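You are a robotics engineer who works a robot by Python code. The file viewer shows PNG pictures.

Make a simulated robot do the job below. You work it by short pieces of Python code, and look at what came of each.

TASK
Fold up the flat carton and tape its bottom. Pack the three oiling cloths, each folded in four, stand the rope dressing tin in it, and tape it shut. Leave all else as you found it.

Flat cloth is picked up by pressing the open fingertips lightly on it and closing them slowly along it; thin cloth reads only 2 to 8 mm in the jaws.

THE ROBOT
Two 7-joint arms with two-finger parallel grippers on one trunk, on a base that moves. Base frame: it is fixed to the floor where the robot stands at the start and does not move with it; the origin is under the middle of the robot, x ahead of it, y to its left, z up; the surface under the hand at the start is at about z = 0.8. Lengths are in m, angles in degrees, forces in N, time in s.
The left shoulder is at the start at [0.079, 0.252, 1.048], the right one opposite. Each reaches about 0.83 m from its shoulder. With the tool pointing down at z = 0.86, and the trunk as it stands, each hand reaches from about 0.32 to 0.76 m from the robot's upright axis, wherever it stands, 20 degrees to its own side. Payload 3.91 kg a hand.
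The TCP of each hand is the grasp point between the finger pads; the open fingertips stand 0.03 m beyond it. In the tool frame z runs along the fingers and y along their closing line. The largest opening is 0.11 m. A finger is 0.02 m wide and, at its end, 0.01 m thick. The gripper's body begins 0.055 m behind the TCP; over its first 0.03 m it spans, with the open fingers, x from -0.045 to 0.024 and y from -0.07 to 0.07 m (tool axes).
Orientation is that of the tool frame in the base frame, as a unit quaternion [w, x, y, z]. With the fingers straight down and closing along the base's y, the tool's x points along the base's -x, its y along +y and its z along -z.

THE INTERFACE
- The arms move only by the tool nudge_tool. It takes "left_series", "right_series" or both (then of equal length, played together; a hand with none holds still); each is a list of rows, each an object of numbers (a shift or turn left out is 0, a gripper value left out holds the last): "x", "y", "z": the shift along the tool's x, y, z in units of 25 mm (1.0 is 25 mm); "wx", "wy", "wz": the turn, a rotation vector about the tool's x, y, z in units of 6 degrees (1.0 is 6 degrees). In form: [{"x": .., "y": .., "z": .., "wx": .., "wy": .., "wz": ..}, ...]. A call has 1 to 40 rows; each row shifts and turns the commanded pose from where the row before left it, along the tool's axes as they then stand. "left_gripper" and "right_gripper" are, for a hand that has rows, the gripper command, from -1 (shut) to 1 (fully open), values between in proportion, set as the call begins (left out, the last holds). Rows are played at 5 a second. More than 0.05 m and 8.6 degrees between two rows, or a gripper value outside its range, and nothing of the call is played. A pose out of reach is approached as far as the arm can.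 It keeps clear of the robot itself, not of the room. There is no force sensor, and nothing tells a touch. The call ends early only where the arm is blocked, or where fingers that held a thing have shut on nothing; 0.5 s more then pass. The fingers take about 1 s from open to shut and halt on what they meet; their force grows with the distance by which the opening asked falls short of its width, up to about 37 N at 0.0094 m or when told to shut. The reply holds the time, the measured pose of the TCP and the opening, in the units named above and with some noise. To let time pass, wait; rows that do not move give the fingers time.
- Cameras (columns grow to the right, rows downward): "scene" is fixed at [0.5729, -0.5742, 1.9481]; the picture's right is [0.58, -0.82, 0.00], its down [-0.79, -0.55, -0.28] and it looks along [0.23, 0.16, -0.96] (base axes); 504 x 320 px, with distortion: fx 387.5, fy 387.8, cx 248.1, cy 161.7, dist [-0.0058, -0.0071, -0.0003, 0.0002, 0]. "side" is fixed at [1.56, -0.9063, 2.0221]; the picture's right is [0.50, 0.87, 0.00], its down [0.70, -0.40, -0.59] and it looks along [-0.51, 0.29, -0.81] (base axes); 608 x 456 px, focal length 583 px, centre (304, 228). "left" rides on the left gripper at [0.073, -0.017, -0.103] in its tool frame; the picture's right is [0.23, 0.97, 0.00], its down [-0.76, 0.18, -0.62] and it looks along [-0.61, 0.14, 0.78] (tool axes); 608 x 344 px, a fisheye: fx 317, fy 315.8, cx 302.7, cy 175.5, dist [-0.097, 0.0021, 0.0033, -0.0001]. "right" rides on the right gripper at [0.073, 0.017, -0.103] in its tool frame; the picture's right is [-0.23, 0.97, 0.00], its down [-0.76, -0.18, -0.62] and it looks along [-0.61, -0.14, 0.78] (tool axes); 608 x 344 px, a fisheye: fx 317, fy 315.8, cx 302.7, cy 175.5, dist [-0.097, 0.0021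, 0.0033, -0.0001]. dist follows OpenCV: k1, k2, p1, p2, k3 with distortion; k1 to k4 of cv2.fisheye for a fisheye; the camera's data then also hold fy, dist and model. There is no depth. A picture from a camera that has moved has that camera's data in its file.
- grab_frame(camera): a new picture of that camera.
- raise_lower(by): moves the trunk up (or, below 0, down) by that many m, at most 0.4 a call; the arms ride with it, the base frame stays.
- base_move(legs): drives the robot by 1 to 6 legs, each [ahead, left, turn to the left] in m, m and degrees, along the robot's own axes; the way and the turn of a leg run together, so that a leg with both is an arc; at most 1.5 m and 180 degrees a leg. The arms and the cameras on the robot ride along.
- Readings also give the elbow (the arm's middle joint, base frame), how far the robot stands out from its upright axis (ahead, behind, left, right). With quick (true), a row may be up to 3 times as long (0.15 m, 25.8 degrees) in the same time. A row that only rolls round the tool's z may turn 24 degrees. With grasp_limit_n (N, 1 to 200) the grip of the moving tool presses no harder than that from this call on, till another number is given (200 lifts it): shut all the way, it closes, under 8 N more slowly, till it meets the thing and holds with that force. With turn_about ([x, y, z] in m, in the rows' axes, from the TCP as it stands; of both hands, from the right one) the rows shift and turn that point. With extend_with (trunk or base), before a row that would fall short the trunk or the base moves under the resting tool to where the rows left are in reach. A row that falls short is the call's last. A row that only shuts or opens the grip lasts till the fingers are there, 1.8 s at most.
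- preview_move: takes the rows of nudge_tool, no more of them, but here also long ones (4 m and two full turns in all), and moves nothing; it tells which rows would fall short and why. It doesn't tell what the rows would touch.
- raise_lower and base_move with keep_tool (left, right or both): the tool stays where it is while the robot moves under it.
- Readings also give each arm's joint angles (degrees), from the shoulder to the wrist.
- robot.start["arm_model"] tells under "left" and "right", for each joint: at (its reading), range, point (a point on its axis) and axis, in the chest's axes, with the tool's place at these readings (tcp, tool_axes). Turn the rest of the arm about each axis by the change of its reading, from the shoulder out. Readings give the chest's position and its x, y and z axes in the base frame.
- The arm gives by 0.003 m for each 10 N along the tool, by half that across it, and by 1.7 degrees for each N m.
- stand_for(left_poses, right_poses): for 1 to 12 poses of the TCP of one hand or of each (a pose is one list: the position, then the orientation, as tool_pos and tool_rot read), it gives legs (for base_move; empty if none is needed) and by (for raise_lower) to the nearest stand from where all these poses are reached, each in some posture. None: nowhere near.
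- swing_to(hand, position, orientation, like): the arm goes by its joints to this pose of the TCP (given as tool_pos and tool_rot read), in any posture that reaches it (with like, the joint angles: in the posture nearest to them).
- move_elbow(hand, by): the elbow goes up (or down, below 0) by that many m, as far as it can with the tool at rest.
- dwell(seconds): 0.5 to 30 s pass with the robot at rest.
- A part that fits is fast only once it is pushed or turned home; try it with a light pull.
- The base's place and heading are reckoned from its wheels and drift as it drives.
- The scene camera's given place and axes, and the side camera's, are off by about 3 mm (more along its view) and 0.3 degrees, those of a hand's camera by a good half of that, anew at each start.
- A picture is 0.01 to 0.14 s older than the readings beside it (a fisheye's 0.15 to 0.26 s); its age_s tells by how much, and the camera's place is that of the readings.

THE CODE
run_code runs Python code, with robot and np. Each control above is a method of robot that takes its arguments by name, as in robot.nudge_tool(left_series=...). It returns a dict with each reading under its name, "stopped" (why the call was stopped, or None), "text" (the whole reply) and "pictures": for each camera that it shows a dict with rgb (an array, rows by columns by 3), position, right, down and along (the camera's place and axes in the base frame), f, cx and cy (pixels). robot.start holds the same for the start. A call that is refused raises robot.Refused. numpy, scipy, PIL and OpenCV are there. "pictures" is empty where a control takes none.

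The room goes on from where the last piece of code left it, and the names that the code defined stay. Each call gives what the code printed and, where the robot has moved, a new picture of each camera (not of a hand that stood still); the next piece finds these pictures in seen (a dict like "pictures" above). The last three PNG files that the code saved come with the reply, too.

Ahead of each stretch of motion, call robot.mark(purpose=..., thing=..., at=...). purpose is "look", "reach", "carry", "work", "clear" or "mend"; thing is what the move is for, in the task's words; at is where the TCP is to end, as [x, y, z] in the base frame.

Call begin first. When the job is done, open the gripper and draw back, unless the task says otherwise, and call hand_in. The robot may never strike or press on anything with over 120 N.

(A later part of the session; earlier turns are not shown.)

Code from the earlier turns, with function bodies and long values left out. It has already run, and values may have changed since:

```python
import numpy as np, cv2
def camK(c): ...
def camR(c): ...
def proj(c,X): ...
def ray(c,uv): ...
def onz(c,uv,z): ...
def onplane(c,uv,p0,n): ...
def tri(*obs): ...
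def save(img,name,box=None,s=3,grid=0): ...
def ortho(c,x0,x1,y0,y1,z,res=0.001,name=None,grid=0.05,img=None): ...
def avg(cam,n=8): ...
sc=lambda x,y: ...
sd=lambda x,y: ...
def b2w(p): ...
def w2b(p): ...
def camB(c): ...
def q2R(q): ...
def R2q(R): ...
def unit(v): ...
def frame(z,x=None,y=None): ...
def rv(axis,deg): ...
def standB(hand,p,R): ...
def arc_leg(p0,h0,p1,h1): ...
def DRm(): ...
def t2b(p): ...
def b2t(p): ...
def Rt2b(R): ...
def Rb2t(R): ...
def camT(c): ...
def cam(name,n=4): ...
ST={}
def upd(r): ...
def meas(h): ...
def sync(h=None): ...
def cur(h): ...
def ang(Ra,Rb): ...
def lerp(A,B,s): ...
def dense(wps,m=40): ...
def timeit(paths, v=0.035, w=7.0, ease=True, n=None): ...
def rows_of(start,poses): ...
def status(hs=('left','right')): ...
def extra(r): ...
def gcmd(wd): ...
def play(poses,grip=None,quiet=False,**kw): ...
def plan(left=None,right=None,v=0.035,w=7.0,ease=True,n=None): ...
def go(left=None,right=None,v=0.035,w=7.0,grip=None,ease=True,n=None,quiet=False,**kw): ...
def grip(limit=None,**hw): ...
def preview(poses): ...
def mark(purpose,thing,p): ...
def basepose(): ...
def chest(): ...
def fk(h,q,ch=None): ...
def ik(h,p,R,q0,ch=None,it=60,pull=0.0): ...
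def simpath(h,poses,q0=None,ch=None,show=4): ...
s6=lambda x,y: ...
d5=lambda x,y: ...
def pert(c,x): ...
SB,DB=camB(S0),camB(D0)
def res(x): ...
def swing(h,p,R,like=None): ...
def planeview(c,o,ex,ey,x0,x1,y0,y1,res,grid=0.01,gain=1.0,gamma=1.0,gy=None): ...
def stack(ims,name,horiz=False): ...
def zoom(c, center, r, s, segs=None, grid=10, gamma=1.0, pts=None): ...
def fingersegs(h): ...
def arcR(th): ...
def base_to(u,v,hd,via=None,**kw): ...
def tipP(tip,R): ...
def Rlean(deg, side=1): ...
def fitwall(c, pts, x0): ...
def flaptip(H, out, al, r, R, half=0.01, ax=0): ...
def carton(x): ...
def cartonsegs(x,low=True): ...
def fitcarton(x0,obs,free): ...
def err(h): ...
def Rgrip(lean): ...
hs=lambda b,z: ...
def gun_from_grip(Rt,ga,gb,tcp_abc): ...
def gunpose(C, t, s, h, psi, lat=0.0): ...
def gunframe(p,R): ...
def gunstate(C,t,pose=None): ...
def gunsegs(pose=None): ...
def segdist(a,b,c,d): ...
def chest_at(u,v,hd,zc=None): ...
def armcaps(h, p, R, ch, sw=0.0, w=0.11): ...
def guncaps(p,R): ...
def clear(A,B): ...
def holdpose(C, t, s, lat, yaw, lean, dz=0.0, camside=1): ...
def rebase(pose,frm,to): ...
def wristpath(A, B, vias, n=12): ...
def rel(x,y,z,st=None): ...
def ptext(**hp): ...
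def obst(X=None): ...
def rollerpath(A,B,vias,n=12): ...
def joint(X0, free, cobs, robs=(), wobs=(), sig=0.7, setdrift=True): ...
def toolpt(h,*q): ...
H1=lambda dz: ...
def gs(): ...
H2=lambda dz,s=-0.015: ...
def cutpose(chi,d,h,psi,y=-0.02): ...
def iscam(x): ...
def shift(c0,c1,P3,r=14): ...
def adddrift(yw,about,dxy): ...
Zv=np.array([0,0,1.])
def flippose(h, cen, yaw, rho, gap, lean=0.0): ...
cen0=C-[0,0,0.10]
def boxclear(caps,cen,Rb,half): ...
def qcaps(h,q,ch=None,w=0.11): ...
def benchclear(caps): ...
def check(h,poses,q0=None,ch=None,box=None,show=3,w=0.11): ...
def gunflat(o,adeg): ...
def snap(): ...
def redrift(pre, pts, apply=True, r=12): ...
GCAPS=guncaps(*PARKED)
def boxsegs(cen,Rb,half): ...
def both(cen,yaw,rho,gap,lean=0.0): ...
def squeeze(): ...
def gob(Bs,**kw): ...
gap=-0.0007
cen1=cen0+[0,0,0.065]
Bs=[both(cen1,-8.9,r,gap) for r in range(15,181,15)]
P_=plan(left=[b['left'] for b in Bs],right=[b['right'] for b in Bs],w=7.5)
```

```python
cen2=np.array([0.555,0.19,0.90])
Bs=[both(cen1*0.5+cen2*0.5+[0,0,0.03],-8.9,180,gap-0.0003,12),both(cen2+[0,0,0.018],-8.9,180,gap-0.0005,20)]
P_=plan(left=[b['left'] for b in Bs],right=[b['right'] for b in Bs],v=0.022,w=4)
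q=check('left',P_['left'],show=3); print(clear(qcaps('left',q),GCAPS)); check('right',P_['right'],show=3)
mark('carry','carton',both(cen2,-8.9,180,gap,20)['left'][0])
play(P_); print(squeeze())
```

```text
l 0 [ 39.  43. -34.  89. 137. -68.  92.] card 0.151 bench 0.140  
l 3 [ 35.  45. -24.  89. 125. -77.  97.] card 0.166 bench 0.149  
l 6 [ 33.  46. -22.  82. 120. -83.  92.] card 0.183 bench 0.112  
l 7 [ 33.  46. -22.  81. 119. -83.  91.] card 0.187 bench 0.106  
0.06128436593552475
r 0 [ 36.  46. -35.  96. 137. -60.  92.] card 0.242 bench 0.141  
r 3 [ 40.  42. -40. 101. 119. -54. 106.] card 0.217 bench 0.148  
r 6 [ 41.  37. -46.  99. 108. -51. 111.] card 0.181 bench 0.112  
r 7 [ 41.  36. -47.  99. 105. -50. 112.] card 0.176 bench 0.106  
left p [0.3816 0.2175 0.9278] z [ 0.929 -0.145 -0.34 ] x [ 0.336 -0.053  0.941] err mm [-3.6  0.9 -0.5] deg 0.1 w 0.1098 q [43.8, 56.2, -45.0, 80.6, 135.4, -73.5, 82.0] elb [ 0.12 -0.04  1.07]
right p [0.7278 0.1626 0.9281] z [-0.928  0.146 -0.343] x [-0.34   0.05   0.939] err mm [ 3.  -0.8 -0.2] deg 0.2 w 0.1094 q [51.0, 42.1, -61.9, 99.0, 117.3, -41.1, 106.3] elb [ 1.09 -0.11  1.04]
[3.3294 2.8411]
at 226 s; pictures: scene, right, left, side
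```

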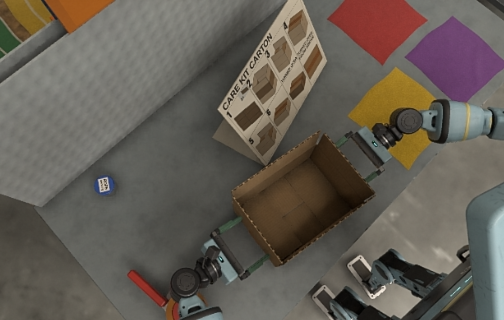

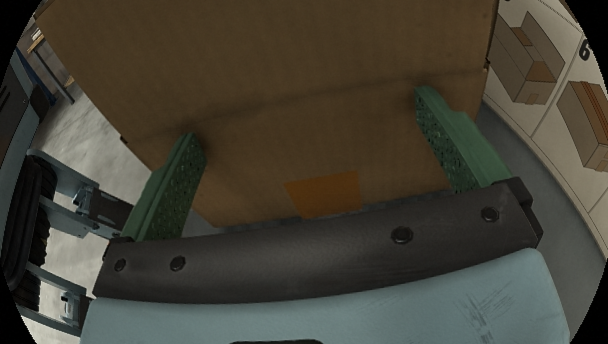

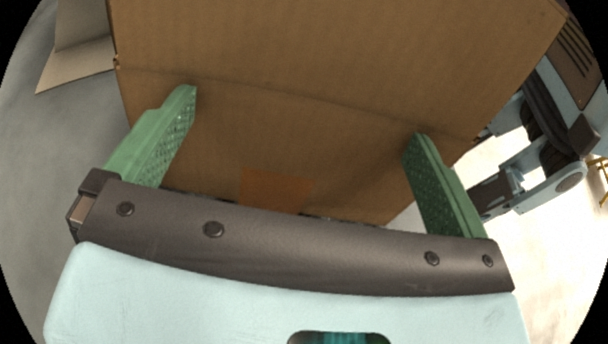

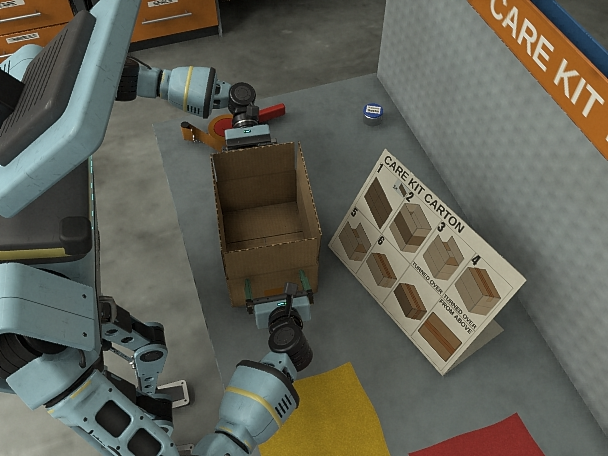

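```python
z=0.003
gob([both(cen2+[0,0,z],-8.9,180,gap-0.0005,20)],v=0.008,quiet=True); print(z,err('left'),err('right'))
for k in range(4):
    if err('left')[2]+err('right')[2]>0.8: break
    z-=0.002; gob([both(cen2+[0,0,z],-8.9,180,gap-0.0005,20)],quiet=True); print(z,err('left'),err('right'))
mark('clear','carton',both(cen2+[0,0,z+0.02],-8.9,180,0.03,20)['left'][0])
gob([both(cen2+[0,0,z],-8.9,180,0.008,20),both(cen2+[0,0,z+0.02],-8.9,180,0.03,20)],v=0.012)
```

```text
0.003 [-3.4213  1.0675 -0.1606] [ 3.1124 -0.3201  0.1394]
0.001 [-3.1939  0.8993 -0.0606] [ 3.241  -0.503  -0.0606]
-0.001 [-3.3076  0.9834 -0.0606] [ 3.2706 -0.7008  0.0394]
-0.003 [-3.1246  1.112   0.0394] [ 3.1965 -0.2064 -0.2606]
-0.005 [-3.362   0.6719 -0.4606] [ 2.9987 -0.236  -0.3606]
left p [0.3537 0.2221 0.9253] z [ 0.929 -0.145 -0.34 ] x [ 0.336 -0.055  0.94 ] err mm [-0.7  0.6  0. ] deg 0.2 w 0.1098 q [44.6, 57.1, -45.7, 75.9, 137.1, -77.3, 78.8] elb [ 0.12 -0.04  1.08]
right p [0.7551 0.1592 0.9254] z [-0.928  0.149 -0.341] x [-0.337  0.05   0.94 ] err mm [-0.5  0.6  0.1] deg 0.3 w 0.1094 q [48.4, 44.7, -58.9, 98.5, 120.1, -43.7, 102.5] elb [ 1.1  -0.12  1.04]
at 232 s; pictures: scene, right, left, side
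```

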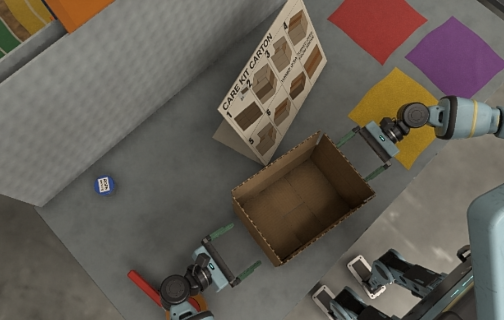

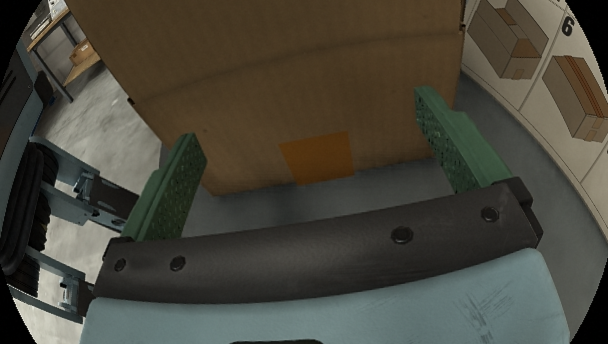

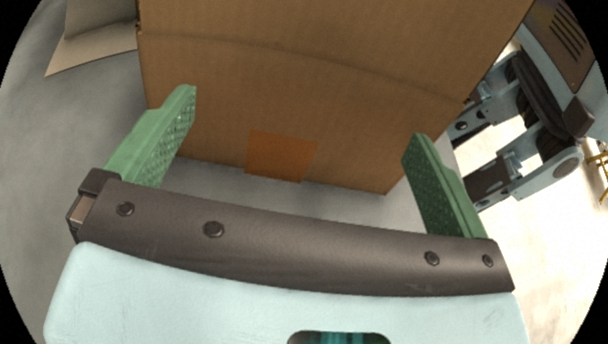

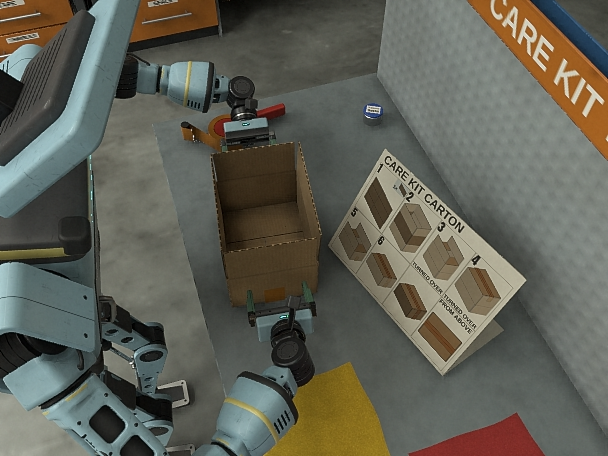

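```python
S=cam('scene',8); D=cam('side',8)
stack([ortho(c,0.80,1.55,-0.03,0.65,0.802,0.001) for c in(SB,DB)],'a.png',True)
sg=boxsegs(np.array([0.555,0.19,0.919]),rv(Zv,-8.9),np.array([0.1415,0.102,0.119]))
stack([zoom(S,[0.555,0.19,0.95],(85,80),5,sg,10,0.75),zoom(D,[0.555,0.19,0.92],(70,100),5,sg,10,0.75)],'b.png',True)
```

```text
at 232 s; pictures: a.png, b.png
```

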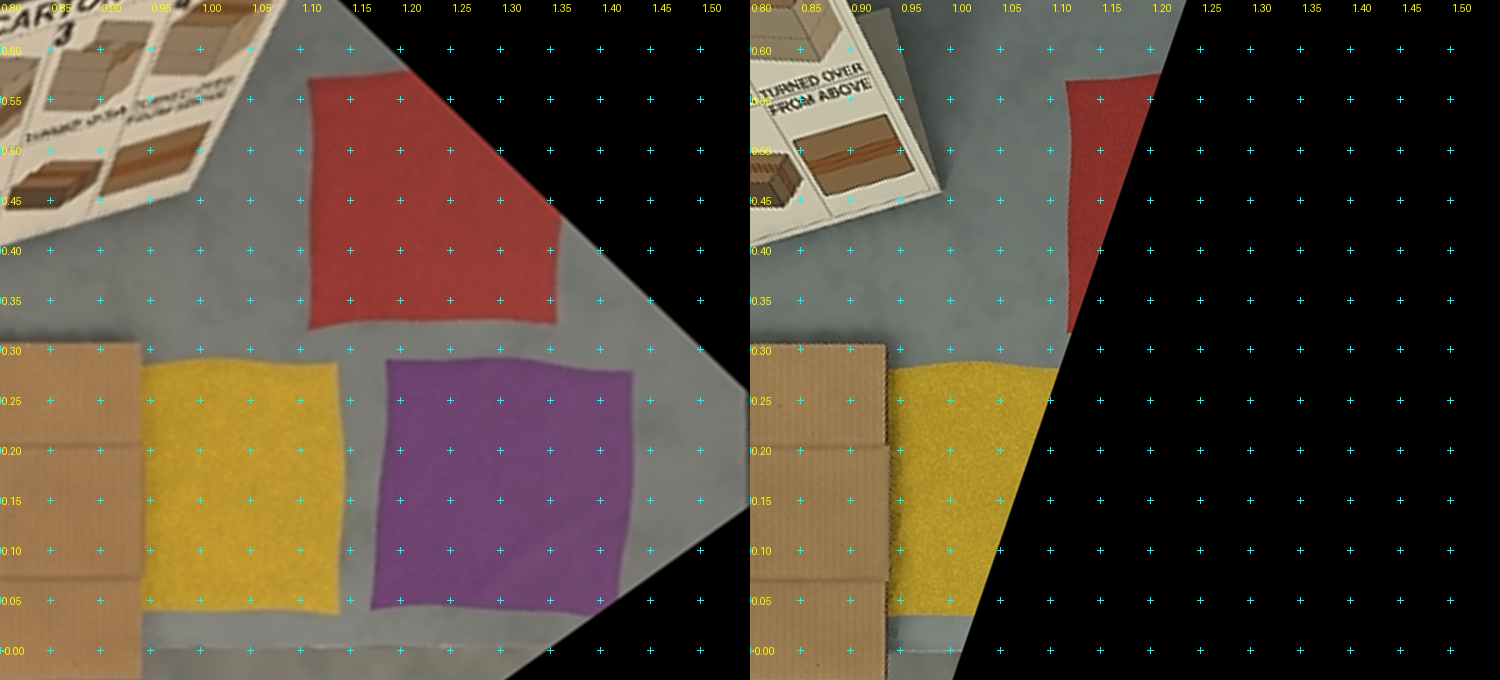

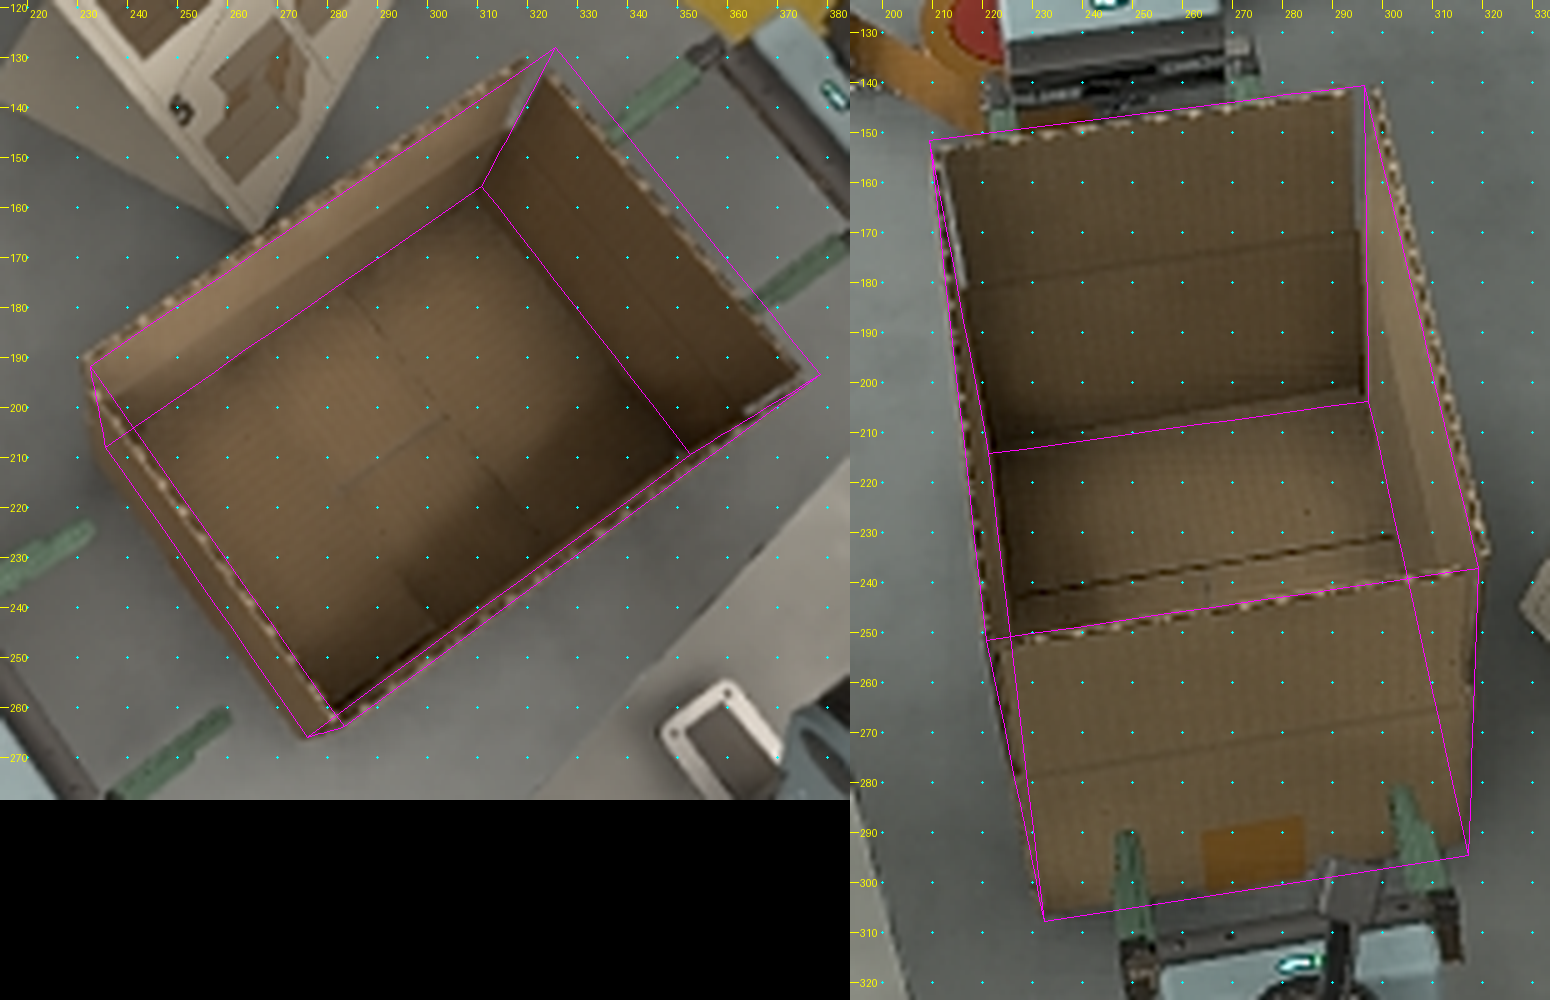

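```python
CB=np.array([0.553,0.19,0.80]); CY=-8.9
def wallcaps(CB=None,CY=None):
    CB=globals()['CB'] if CB is None else CB; Rb=rv(Zv,globals()['CY'] if CY is None else CY); out=[]
    for c,hf in(((0,0.1,0.119),(0.1415,0.002,0.119)),((0,-0.1,0.119),(0.1415,0.002,0.119)),((0.14,0,0.117),(0.002,0.102,0.117)),((-0.14,0,0.117),(0.002,0.102,0.117))):
        out.append((CB+Rb@np.array(c),Rb,np.array(hf)))
    return out
def cartonclear(caps):
    M=np.array([boxclear(caps,*b) for b in wallcaps()]); i,j=np.unravel_index(M.argmin(),M.shape); return round(M.min(),3),'FNRL'[i],int(j)
def Rout(h,yaw=0,pitch=0):
    # tool down, camera outward; pitch: tips point away from the robot
    Y=rv(Zv,yaw); return Y@rv([1,0,0],pitch)@frame(-Zv,x=[-1 if h=='left' else 1,0,0])
def chk(h,poses,q0=None,ch=None,show=3,w=0.06):
    q=np.array(ST[h+'_joint angles'] if q0 is None else q0,float)
    for i,(p,R) in enumerate(poses):
        q,e=ik(h,np.asarray(p),R,q,ch,pull=0.1); cp=qcaps(h,q,ch,w)
        if i%show==0 or i==len(poses)-1 or e>2e-3:
            print(h[0],i,q.round(0),'card %.3f bench %.3f'%(clear(cp,obst()),benchclear(cp).min()),cartonclear(cp),'elb',cp[0][1].round(2),'' if e<2e-3 else 'FAIL %.3f'%e)
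    return q
bp,bh=basepose(); print(bp,bh)
STF=(1.0,-0.30,90)
def relto(pose,st_from,st_to):
    Y=rv(Zv,st_to[2]-st_from[2]); return np.array([*st_to[:2],0])+Y@(pose[0]-np.array([*st_from[:2],0])),Y@pose[1]
here=(bp[0],bp[1],bh)
TL=relto((np.array([0.895,0.16,1.11]),Rout('left')),STF,here); TR=relto((np.array([1.14,0.16,1.11]),Rout('right')),STF,here)
def viaroll(A,B,mid_x,n):
    return frame(n,x=mid_x)
L0_=cur('left'); R0_=cur('right')
wl=[(L0_[0]+[-0.012,-0.005,0.10],frame([0.75,-0.05,-0.65],x=[0.4,-0.7,0.6])),(np.array([0.39,0.21,1.115]),frame([0.35,0.05,-0.93],x=[0,-1,0])),(TL[0]*0.6+0.4*np.array([0.39,0.21,1.115])+[0,0,0.005],frame([0.1,0,-1],x=[-0.75,-0.65,0])),TL]
wr=[(R0_[0]+[0.015,-0.005,0.07],frame([-0.75,0.2,-0.65],x=[-0.55,-0.6,0.6])),(np.array([0.80,0.17,1.07]),frame([-0.35,0.15,-0.93],x=[-0.15,-1,0])),(np.array([0.80,0.18,1.10]),frame([-0.1,0,-1],x=[0.65,-0.75,0])),TR]
P_=plan(left=wl,right=wr,w=8,v=0.04); print(len(P_['left']))
ql=chk('left',P_['left'],w=0.11); qr=chk('right',P_['right'],w=0.11); preview(P_)
ch=chest_at(*STF)
for h,q,u in(('left',ql,0.91),('right',qr,1.118)):
    chk(h,[tipP(np.array([u,0.16,z]),Rout(h)) for z in(1.0,0.9,0.803)]+[tipP(np.array([u,0.25,0.93]),Rout(h)),tipP(np.array([u,0.14,0.82]),Rout(h,0,40))],q,ch,show=1)
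```

```text
[ 0.6176 -0.2488] 82.82487374005373
27
l 0 [ 42.  57. -39.  78. 132. -79.  80.] card 0.211 bench 0.111 (np.float64(0.03), 'L', 6) elb [ 0.12 -0.04  1.07] 
l 3 [ 42.  61. -32.  90. 121. -79.  75.] card 0.227 bench 0.143 (np.float64(0.026), 'L', 6) elb [ 0.1  -0.05  1.1 ] 
l 6 [ 46.  65. -30. 100. 113. -79.  69.] card 0.245 bench 0.177 (np.float64(0.02), 'L', 6) elb [ 0.08 -0.05  1.12] 
l 9 [ 60.  65. -38. 107. 105. -85.  64.] card 0.252 bench 0.212 (np.float64(0.04), 'L', 6) elb [ 0.09 -0.03  1.15] 
l 12 [ 79.  64. -52. 112.  99. -89.  58.] card 0.268 bench 0.253 (np.float64(0.069), 'L', 7) elb [0.1  0.   1.19] 
l 15 [ 96.  57. -70. 112.  99. -90.  46.] card 0.274 bench 0.271 (np.float64(0.051), 'L', 7) elb [0.13 0.04 1.22] 
l 18 [108.  47. -85. 108. 100. -89.  30.] card 0.237 bench 0.279 (np.float64(0.046), 'L', 7) elb [0.17 0.08 1.26] 
l 21 [115.  38. -94. 104. 102. -87.  11.] card 0.200 bench 0.283 (np.float64(0.051), 'F', 7) elb [0.22 0.1  1.29] 
l 24 [117.  31. -98. 100. 103. -86. -10.] card 0.181 bench 0.281 (np.float64(0.044), 'F', 7) elb [0.26 0.11 1.31] 
l 26 [118.  27. -99.  98. 103. -86. -21.] card 0.180 bench 0.280 (np.float64(0.042), 'F', 7) elb [0.28 0.12 1.31] 
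r 0 [ 49.  45. -58. 100. 117. -45. 103.] card 0.191 bench 0.109 (np.float64(0.034), 'R', 7) elb [ 1.1  -0.12  1.04] 
r 3 [ 57.  49. -60. 109. 102. -48. 103.] card 0.220 bench 0.124 (np.float64(0.032), 'R', 7) elb [ 1.12 -0.11  1.07] 
r 6 [ 64.  50. -62. 115.  91. -54.  99.] card 0.248 bench 0.143 (np.float64(0.029), 'R', 7) elb [ 1.13 -0.1   1.1 ] 
r 9 [ 74.  48. -64. 114.  90. -68.  86.] card 0.269 bench 0.172 (np.float64(0.028), 'R', 7) elb [ 1.12 -0.07  1.13] 
r 12 [ 85.  46. -69. 114.  87. -79.  73.] card 0.288 bench 0.209 (np.float64(0.043), 'R', 7) elb [ 1.11 -0.04  1.17] 
r 15 [ 95.  42. -76. 110.  92. -84.  52.] card 0.305 bench 0.235 (np.float64(0.051), 'R', 7) elb [ 1.1  -0.02  1.21] 
r 18 [105.  38. -86. 106.  98. -87.  30.] card 0.294 bench 0.256 (np.float64(0.062), 'R', 7) elb [ 1.08 -0.    1.25] 
r 21 [113.  36. -94. 103. 101. -87.   8.] card 0.280 bench 0.270 (np.float64(0.082), 'R', 7) elb [1.07 0.01 1.29] 
r 24 [117.  34. -98. 102. 102. -87. -13.] card 0.269 bench 0.277 (np.float64(0.107), 'R', 7) elb [1.06 0.01 1.3 ] 
r 26 [ 118.   34. -100.  101.  102.  -87.  -24.] card 0.265 bench 0.280 (np.float64(0.116), 'F', 6) elb [1.06 0.01 1.31] 
every row is in reach
l 0 [ 110.   25. -101.   98.   95.  -81.  -18.] card 0.292 bench 0.200 (np.float64(0.154), 'N', 2) elb [0.63 0.04 1.27] 
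l 1 [  98.   24. -104.   94.   84.  -75.  -18.] card 0.243 bench 0.100 (np.float64(0.084), 'R', 2) elb [0.64 0.04 1.2 ] 
l 2 [  87.   21. -105.   85.   76.  -69.  -21.] card 0.206 bench 0.003 (np.float64(0.03), 'N', 1) elb [0.66 0.03 1.14] 
l 3 [ 99.  16. -99.  71.  89. -79. -36.] card 0.182 bench 0.130 (np.float64(0.106), 'R', 2) elb [0.68 0.05 1.21] 
l 4 [  81.   26. -114.  113.   17.  -79.   19.] card 0.257 bench -0.005 (np.float64(0.022), 'N', 1) elb [0.63 0.01 1.11] 
r 0 [ 110.   30. -101.  100.   94.  -81.  -20.] card 0.346 bench 0.200 (np.float64(0.369), 'F', 4) elb [1.39 0.03 1.27] 
r 1 [  98.   28. -104.   97.   84.  -75.  -20.] card 0.301 bench 0.100 (np.float64(0.361), 'R', 4) elb [1.38 0.03 1.2 ] 
r 2 [  87.   25. -104.   87.   75.  -69.  -23.] card 0.256 bench 0.003 (np.float64(0.361), 'R', 4) elb [1.37 0.02 1.14] 
r 3 [ 99.  21. -98.  73.  89. -79. -37.] card 0.244 bench 0.130 (np.float64(0.357), 'R', 4) elb [1.34 0.04 1.21] 
r 4 [  80.   31. -112.  115.   14.  -77.   16.] card 0.317 bench -0.005 (np.float64(0.378), 'R', 4) elb [ 1.4  -0.01  1.11]
at 232 s; pictures: scene, side
```

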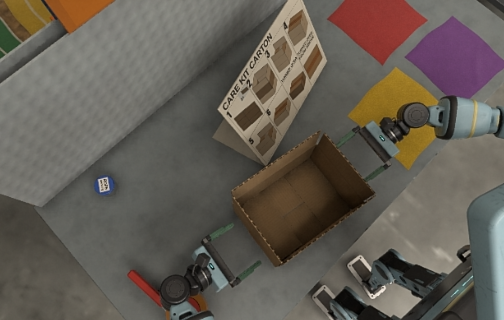

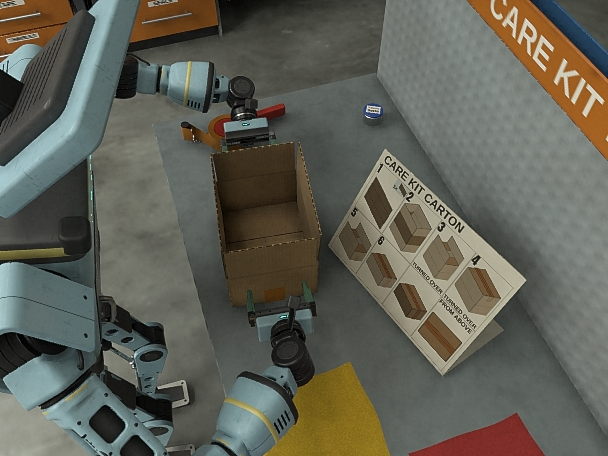

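```python
def swivel(h,q,ch=None):
    p,R,pts,axs=fk(h,q,ch); sg=1 if h=='left' else -1; S_,E,W=pts[1],pts[3],p-0.19*R[:,2]; n=unit(W-S_)
    out=unit(sg*np.cross([0,0,1.],n)); up=np.cross(n,out)*sg; d=E-S_
    return np.degrees(np.arctan2(d@up,d@out))
obs=[('left',[75.8,18.5,-47.4,23.8,-13.9,34.4,138.9]),('right',[92.6,8.4,-65.8,42.8,105.2,-101.6,-93.4]),('left',[18.8,35.2,-12.6,115.2,-24.3,-24,128.5]),('right',[92.3,12.8,-67.9,58.9,108.1,-113.9,-102.9]),('right',[93.5,13.3,-74.3,57.9,111.8,-110,-105.9]),('left',[53.9,36.1,-38.1,78.2,-20.7,85.5,100.5]),('left',[35.1,46.5,-26.3,93.7,-9.4,3.8,131.1]),('left',[84.4,54.4,-83,74.2,77.6,-59.6,12.6]),('right',[-2.6,55.1,-19.2,113.4,151.7,-38.5,-113.6]),('left',[76.8,79.6,-82.6,106.4,65.2,-59,45.9]),('right',[34,44.8,-36.2,83.1,143,-68.8,-101.3]),('left',[69,70,-83,76.5,75.3,-44.3,24.6]),('left',[39.2,41.8,-38.9,77.2,141.9,-73.7,-100.9]),('left',[43.6,46.6,-42.9,89.5,145.2,-63.6,86.2]),('left',[43.8,56.2,-45,80.6,135.4,-73.5,82]),('right',[51,42.1,-61.9,99,117.3,-41.1,106.3])]
for h,q in obs: print(h,q,'sw %.0f'%swivel(h,q),'elbow z %.2f'%fk(h,q)[2][3][2],'tool z',fk(h,q)[1][2,2].round(2))
for st in((1.0,-0.30,90),(1.08,-0.30,92),(1.10,-0.30,98),(1.13,-0.28,100)):
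    ch=chest_at(*st); print(st)
    for tip,R in(((0.91,0.16,0.803),Rout('left')),((0.91,0.14,0.82),Rout('left',0,40))):
        print('   ',[cartonclear(armcaps('left',*tipP(np.array(tip),R),ch,sw)[0][:4])[0] for sw in(-40,-25,-10,5,20)])
```

```text
left [75.8, 18.5, -47.4, 23.8, -13.9, 34.4, 138.9] sw -37 elbow z 1.11 tool z 0.08
right [92.6, 8.4, -65.8, 42.8, 105.2, -101.6, -93.4] sw -25 elbow z 1.19 tool z -0.78
left [18.8, 35.2, -12.6, 115.2, -24.3, -24, 128.5] sw -48 elbow z 0.97 tool z 0.12
right [92.3, 12.8, -67.9, 58.9, 108.1, -113.9, -102.9] sw -22 elbow z 1.19 tool z -0.79
right [93.5, 13.3, -74.3, 57.9, 111.8, -110, -105.9] sw -16 elbow z 1.19 tool z -0.79
left [53.9, 36.1, -38.1, 78.2, -20.7, 85.5, 100.5] sw -37 elbow z 1.04 tool z 0.35
left [35.1, 46.5, -26.3, 93.7, -9.4, 3.8, 131.1] sw -32 elbow z 1.03 tool z 0.11
left [84.4, 54.4, -83, 74.2, 77.6, -59.6, 12.6] sw 0 elbow z 1.17 tool z -0.94
right [-2.6, 55.1, -19.2, 113.4, 151.7, -38.5, -113.6] sw -12 elbow z 1.04 tool z -0.0
left [76.8, 79.6, -82.6, 106.4, 65.2, -59, 45.9] sw 8 elbow z 1.20 tool z -0.94
right [34, 44.8, -36.2, 83.1, 143, -68.8, -101.3] sw -25 elbow z 1.01 tool z -0.0
left [69, 70, -83, 76.5, 75.3, -44.3, 24.6] sw 14 elbow z 1.16 tool z -0.94
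left [39.2, 41.8, -38.9, 77.2, 141.9, -73.7, -100.9] sw -27 elbow z 1.01 tool z -0.0
left [43.6, 46.6, -42.9, 89.5, 145.2, -63.6, 86.2] sw -24 elbow z 1.04 tool z -0.0
left [43.8, 56.2, -45, 80.6, 135.4, -73.5, 82] sw -12 elbow z 1.07 tool z -0.34
right [51, 42.1, -61.9, 99, 117.3, -41.1, 106.3] sw -21 elbow z 1.04 tool z -0.34
(1.0, -0.3, 90)
    [np.float64(0.027), np.float64(0.002), np.float64(0.001), np.float64(0.028), np.float64(0.054)]
    [np.float64(0.08), np.float64(0.056), np.float64(0.031), np.float64(0.024), np.float64(0.049)]
(1.08, -0.3, 92)
    [np.float64(0.06), np.float64(0.037), np.float64(0.027), np.float64(0.042), np.float64(0.064)]
    [np.float64(0.115), np.float64(0.089), np.float64(0.068), np.float64(0.056), np.float64(0.06)]
(1.1, -0.3, 98)
    [np.float64(0.073), np.float64(0.059), np.float64(0.05), np.float64(0.058), np.float64(0.073)]
    [np.float64(0.13), np.float64(0.107), np.float64(0.086), np.float64(0.072), np.float64(0.073)]
(1.13, -0.28, 100)
    [np.float64(0.079), np.float64(0.063), np.float64(0.055), np.float64(0.061), np.float64(0.076)]
    [np.float64(0.14), np.float64(0.118), np.float64(0.096), np.float64(0.08), np.float64(0.077)]
at 232 s; pictures: none, as the robot has not moved
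```

```python
STF=(1.10,-0.28,95)
TL=relto((np.array([0.905,0.16,1.11]),Rout('left')),STF,here); TR=relto((np.array([1.13,0.16,1.11]),Rout('right')),STF,here)
print(TL[0],TR[0])
wl=[(L0_[0]+[-0.018,-0.005,0.10],frame([0.75,-0.05,-0.65],x=[0.4,-0.7,0.6])),(np.array([0.38,0.21,1.115]),frame([0.35,0.05,-0.93],x=[0,-1,0])),(TL[0]*0.6+0.4*np.array([0.38,0.21,1.115])+[0,0,0.005],frame([0.1,0,-1],x=[-0.8,-0.6,0])),TL]
wr=[(R0_[0]+[0.02,-0.005,0.08],frame([-0.75,0.2,-0.65],x=[-0.55,-0.6,0.6])),(np.array([0.80,0.17,1.09]),frame([-0.35,0.15,-0.93],x=[-0.15,-1,0])),(np.array([0.78,0.18,1.11]),frame([-0.1,0,-1],x=[0.55,-0.8,0])),TR]
P_=plan(left=wl,right=wr,w=8,v=0.04); print(len(P_['left']))
ql=chk('left',P_['left'],w=0.09,show=4); qr=chk('right',P_['right'],w=0.09,show=4); preview(P_)
```

```text
[0.5198 0.2224 1.11  ] [0.7397 0.1749 1.11  ]
28
l 0 [ 42.  56. -39.  78. 132. -79.  80.] card 0.218 bench 0.111 (np.float64(0.031), 'L', 6) elb [ 0.12 -0.04  1.07] 
l 4 [ 42.  63. -30.  93. 119. -79.  72.] card 0.243 bench 0.157 (np.float64(0.032), 'L', 6) elb [ 0.09 -0.06  1.11] 
l 8 [ 54.  66. -33. 104. 108. -83.  65.] card 0.258 bench 0.202 (np.float64(0.027), 'L', 6) elb [ 0.09 -0.04  1.14] 
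l 12 [ 77.  65. -50. 112. 100. -89.  57.] card 0.274 bench 0.254 (np.float64(0.062), 'L', 6) elb [ 0.09 -0.01  1.18] 
l 16 [ 98.  58. -73. 111. 100. -90.  38.] card 0.280 bench 0.274 (np.float64(0.055), 'L', 7) elb [0.12 0.04 1.23] 
l 20 [113.  48. -91. 108. 101. -89.  16.] card 0.235 bench 0.284 (np.float64(0.05), 'L', 7) elb [0.17 0.07 1.28] 
l 24 [117.  40. -97. 105. 102. -87. -12.] card 0.199 bench 0.282 (np.float64(0.051), 'F', 7) elb [0.21 0.09 1.3 ] 
l 27 [ 119.   35. -100.  102.  102.  -87.  -29.] card 0.189 bench 0.280 (np.float64(0.046), 'F', 7) elb [0.23 0.1  1.31] 
r 0 [ 49.  45. -58. 100. 117. -45. 103.] card 0.199 bench 0.109 (np.float64(0.035), 'R', 7) elb [ 1.1  -0.12  1.04] 
r 4 [ 59.  50. -60. 112.  98. -50. 103.] card 0.239 bench 0.140 (np.float64(0.038), 'R', 7) elb [ 1.13 -0.11  1.09] 
r 8 [ 71.  49. -62. 115.  91. -65.  92.] card 0.272 bench 0.179 (np.float64(0.037), 'R', 7) elb [ 1.13 -0.08  1.13] 
r 12 [ 86.  46. -67. 114.  90. -79.  75.] card 0.298 bench 0.228 (np.float64(0.058), 'R', 7) elb [ 1.11 -0.04  1.18] 
r 16 [100.  41. -78. 109.  95. -85.  52.] card 0.312 bench 0.257 (np.float64(0.063), 'R', 7) elb [ 1.09 -0.01  1.23] 
r 20 [112.  34. -91. 103. 101. -87.  29.] card 0.297 bench 0.275 (np.float64(0.065), 'R', 7) elb [1.06 0.01 1.28] 
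r 24 [116.  28. -96. 102. 103. -86.   5.] card 0.278 bench 0.279 (np.float64(0.061), 'R', 7) elb [1.03 0.03 1.31] 
r 27 [118.  24. -98. 101. 103. -85. -10.] card 0.269 bench 0.280 (np.float64(0.06), 'R', 7) elb [1.01 0.03 1.32] 
every row is in reach
at 232 s; pictures: scene, side
```

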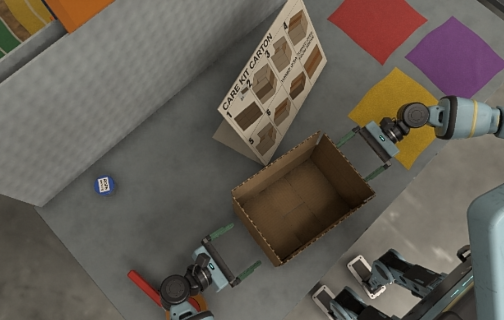

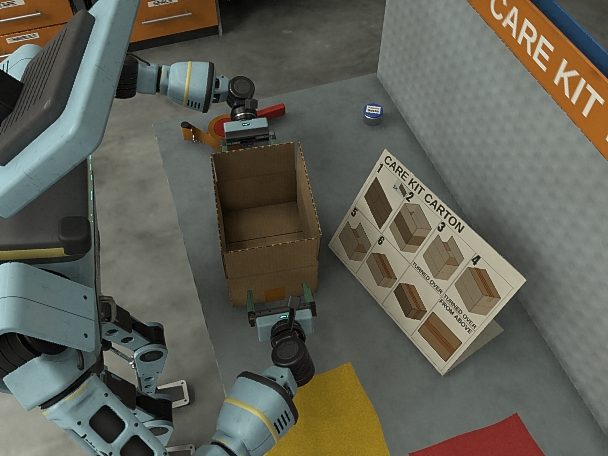

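```python
mark('reach','oiling cloth (yellow)',[0.91,0.16,0.832])
ok=play(P_,{'left':0.06,'right':0.06})
if ok: base_to(*STF)
```

```text
left p [0.5203 0.223  1.1093] z [-0.002  0.002 -1.   ] x [-0.977  0.211  0.002] err mm [ 0.5  0.6 -0.7] deg 0.2 w 0.0597 q [101.1, 34.5, -77.2, 102.3, 91.0, -102.0, -27.4] elb [0.24 0.11 1.24]
right p [0.7397 0.1749 1.1102] z [-0.002  0.004 -1.   ] x [ 0.977 -0.211 -0.003] err mm [ 0.  -0.1  0.2] deg 0.3 w 0.0616 q [103.2, 24.3, -79.8, 101.3, 92.2, -100.0, -7.6] elb [1.01 0.04 1.25]
base (array([ 1.092 , -0.2789]), np.float64(94.62487374005373)) [0.51, 0.28, 0.49, 0.42]
left p [0.9058 0.1623 1.1098] z [-0.004  0.002 -1.   ] x [-1.    -0.001  0.004] err mm [0. 0. 0.] deg 0.0 w 0.0597 q [101.2, 34.6, -77.1, 102.5, 91.0, -102.0, -27.2] elb [ 0.65 -0.    1.24]
right p [1.1304 0.162  1.1099] z [-0.002  0.004 -1.   ] x [ 1.    -0.007 -0.002] err mm [0. 0. 0.] deg 0.0 w 0.0616 q [103.2, 24.3, -79.8, 101.3, 92.2, -100.0, -7.4] elb [1.43 0.09 1.25]
at 243 s; pictures: scene, right, left, side
```

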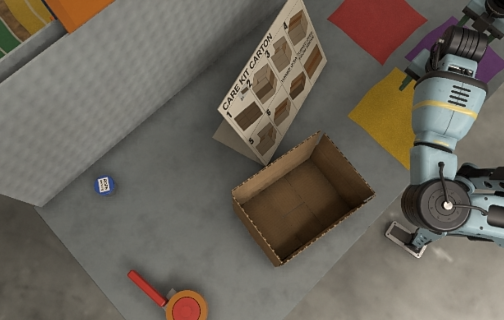

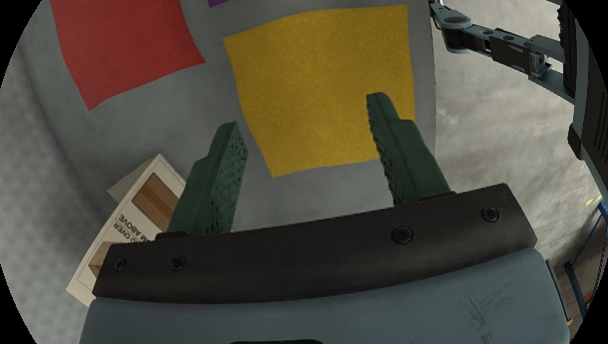

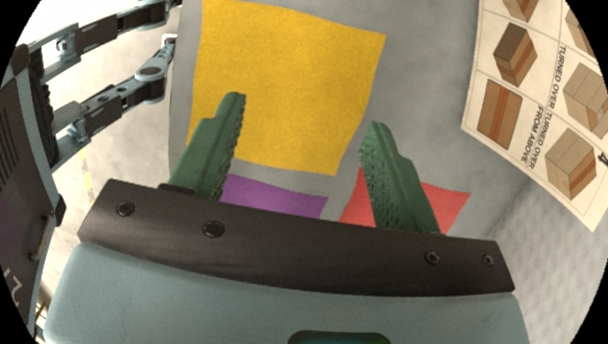

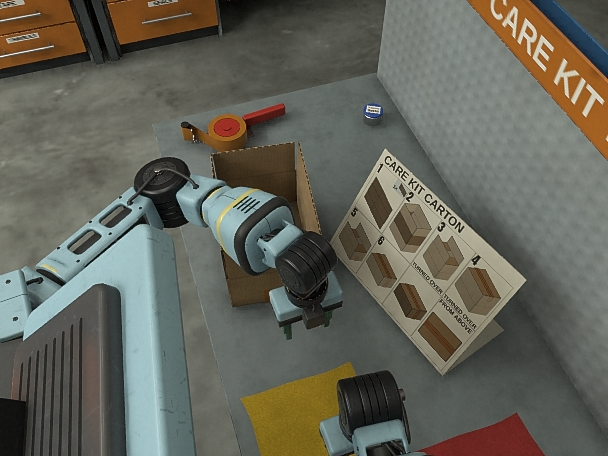

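```python
def colmask(img,col):
    hsv=cv2.cvtColor(np.clip(img,0,255).astype(np.uint8),cv2.COLOR_RGB2HSV); H,Sa,V=[hsv[...,i].astype(int) for i in range(3)]
    if col=='yellow': m=(H>=19)&(H<=32)&(Sa>150)&(V>45)
    if col=='purple': m=(H>=130)&(H<=165)&(Sa>55)&(V>25)
    if col=='red': m=((H<=6)|(H>=174))&(Sa>110)&(V>35)
    return m
Lc=cam('left',4); Rc=cam('right',4); S=cam('scene',6); D=cam('side',6)
stack([stack_ for stack_ in [ortho(c,0.82,1.45,-0.02,0.62,0.802,0.0009) for c in(Lc,Rc)]],'a.png',True)
stack([ortho(c,0.82,1.45,-0.02,0.62,0.802,0.0009) for c in(S,D)],'b.png',True)
```

```text
at 243 s; pictures: a.png, b.png
```

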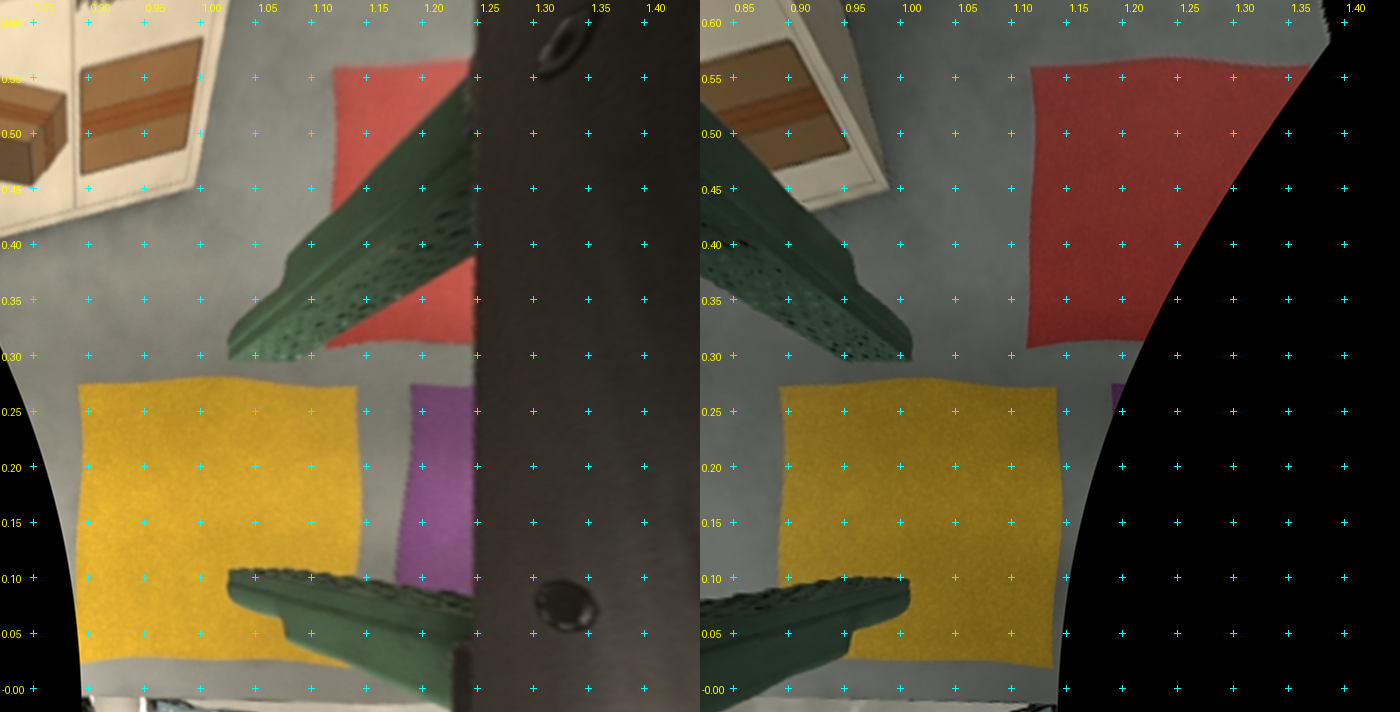

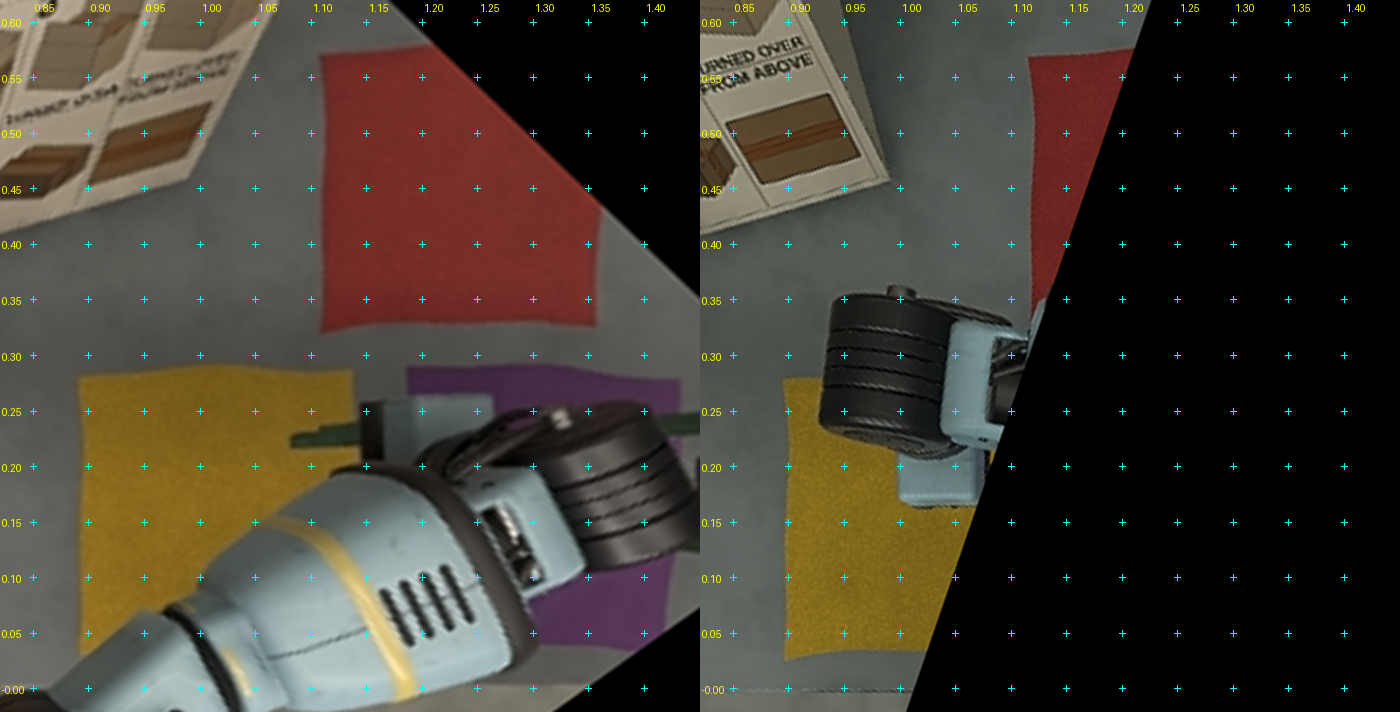

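```python
adddrift(1.1,(1.01,0.15),(0.0,0.011))
PL=np.array([0.914,0.157,0.80]); PR=np.array([1.118,0.160,0.80])
def T2(zl,zr=None,dv=0.0,pitch=0.0,du=0.0):
    zr=zl if zr is None else zr; yw=np.degrees(np.arctan2(PR[1]-PL[1],PR[0]-PL[0])); Y=rv(Zv,yw)
    return {'left':tipP(PL+Y@[du,dv,zl],Rout('left',yw,pitch)),'right':tipP(PR+Y@[-du,dv,zr],Rout('right',yw,pitch))}
mark('reach','oiling cloth (yellow)',T2(0.002)['left'][0])
gob([T2(0.05)],v=0.04)
Lc=cam('left',4); Rc=cam('right',4)
stack([ortho(c,0.85,1.19,-0.01,0.33,0.802,0.0005,grid=0.02) for c in(Lc,Rc)],'a.png',True)
```

```text
left p [0.9136 0.1574 0.8797] z [ 0.004  0.    -1.   ] x [-1.    -0.016 -0.004] err mm [-0.4  0.4 -0.3] deg 0.2 w 0.0597 q [80.2, 33.5, -89.1, 98.8, 69.5, -81.5, -28.5] elb [ 0.66 -0.02  1.12]
right p [1.1178 0.1595 0.8795] z [ 0.  0. -1.] x [1.    0.014 0.   ] err mm [-0.2 -0.5 -0.5] deg 0.1 w 0.0616 q [82.9, 21.6, -93.8, 96.2, 70.1, -81.2, -8.1] elb [1.41 0.09 1.13]
at 244 s; pictures: scene, right, left, side, a.png
```

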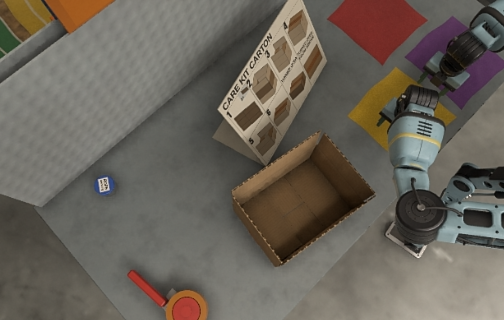

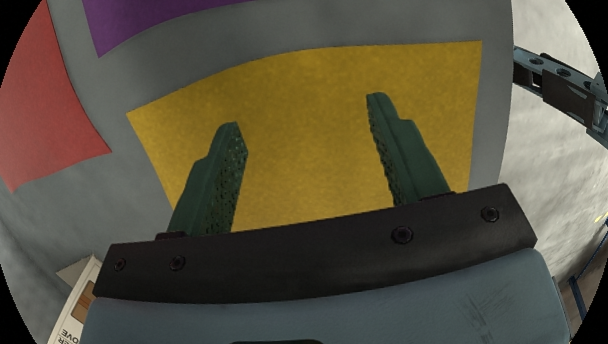

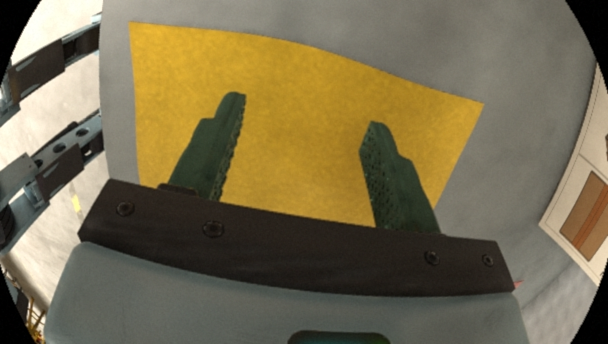

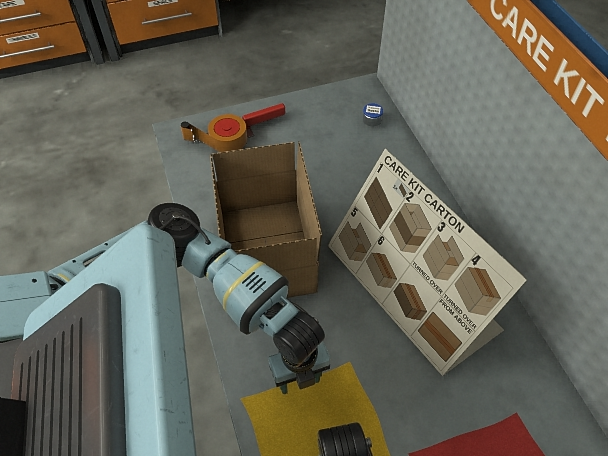

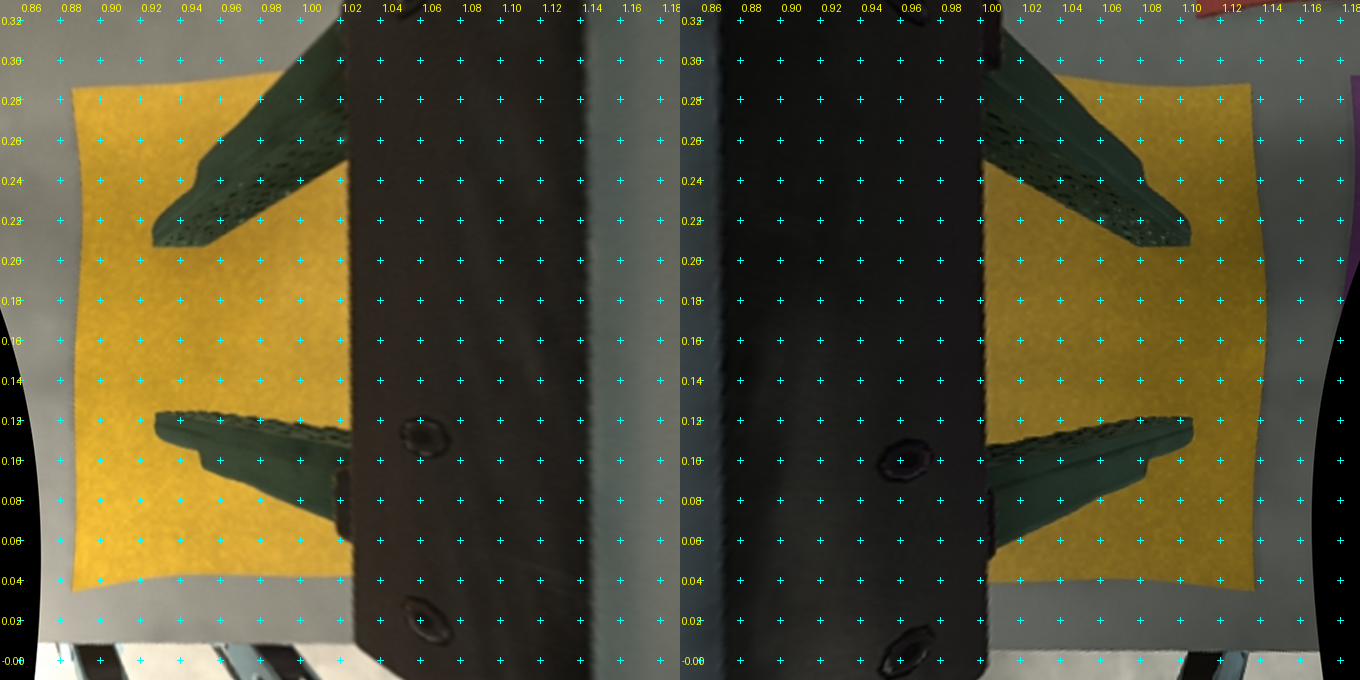

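```python
PL=np.array([0.912,0.162,0.80]); PR=np.array([1.115,0.162,0.80])
def touch(posefn,hs,z0,want=1.3,step=0.002,nmax=8):
    z={h:z0[h] for h in hs}; e={h:err(h)[2] for h in hs}
    for k in range(nmax):
        if all(e[h]>want-0.45 for h in hs): break
        for h in hs:
            if e[h]<=want-0.45: z[h]-= step if e[h]<0.45 else (want-e[h])/1000
        play({h:[posefn(h,z[h])] for h in hs},quiet=True); e={h:err(h)[2] for h in hs}; print({h:(round(z[h],4),round(e[h],2)) for h in hs})
    return z
gob([T2(0.005)],v=0.02,quiet=True); print(err('left'),err('right'))
zc=touch(lambda h,z:T2(z)[h],('left','right'),{'left':0.005,'right':0.005})
status()
```

```text
[ 0.3294 -0.3722 -0.1   ] [ 0.3625 -0.2236  0.4   ]
{'left': (0.003, np.float64(1.5)), 'right': (0.003, np.float64(2.0))}
left p [0.9124 0.1617 0.8345] z [ 0.004  0.002 -1.   ] x [-1.     0.002 -0.004] err mm [ 0.4 -0.3  1.5] deg 0.3 w 0.0597 q [76.4, 31.5, -90.5, 92.9, 66.4, -77.0, -32.0] elb [ 0.67 -0.02  1.1 ]
right p [1.1153 0.1619 0.835 ] z [-0.002  0.004 -1.   ] x [ 1.    -0.002 -0.002] err mm [ 0.3 -0.1  2. ] deg 0.3 w 0.0597 q [78.8, 19.8, -95.4, 90.6, 66.6, -77.3, -9.2] elb [1.4  0.09 1.1 ]
at 247 s; pictures: scene, right, left, side
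```

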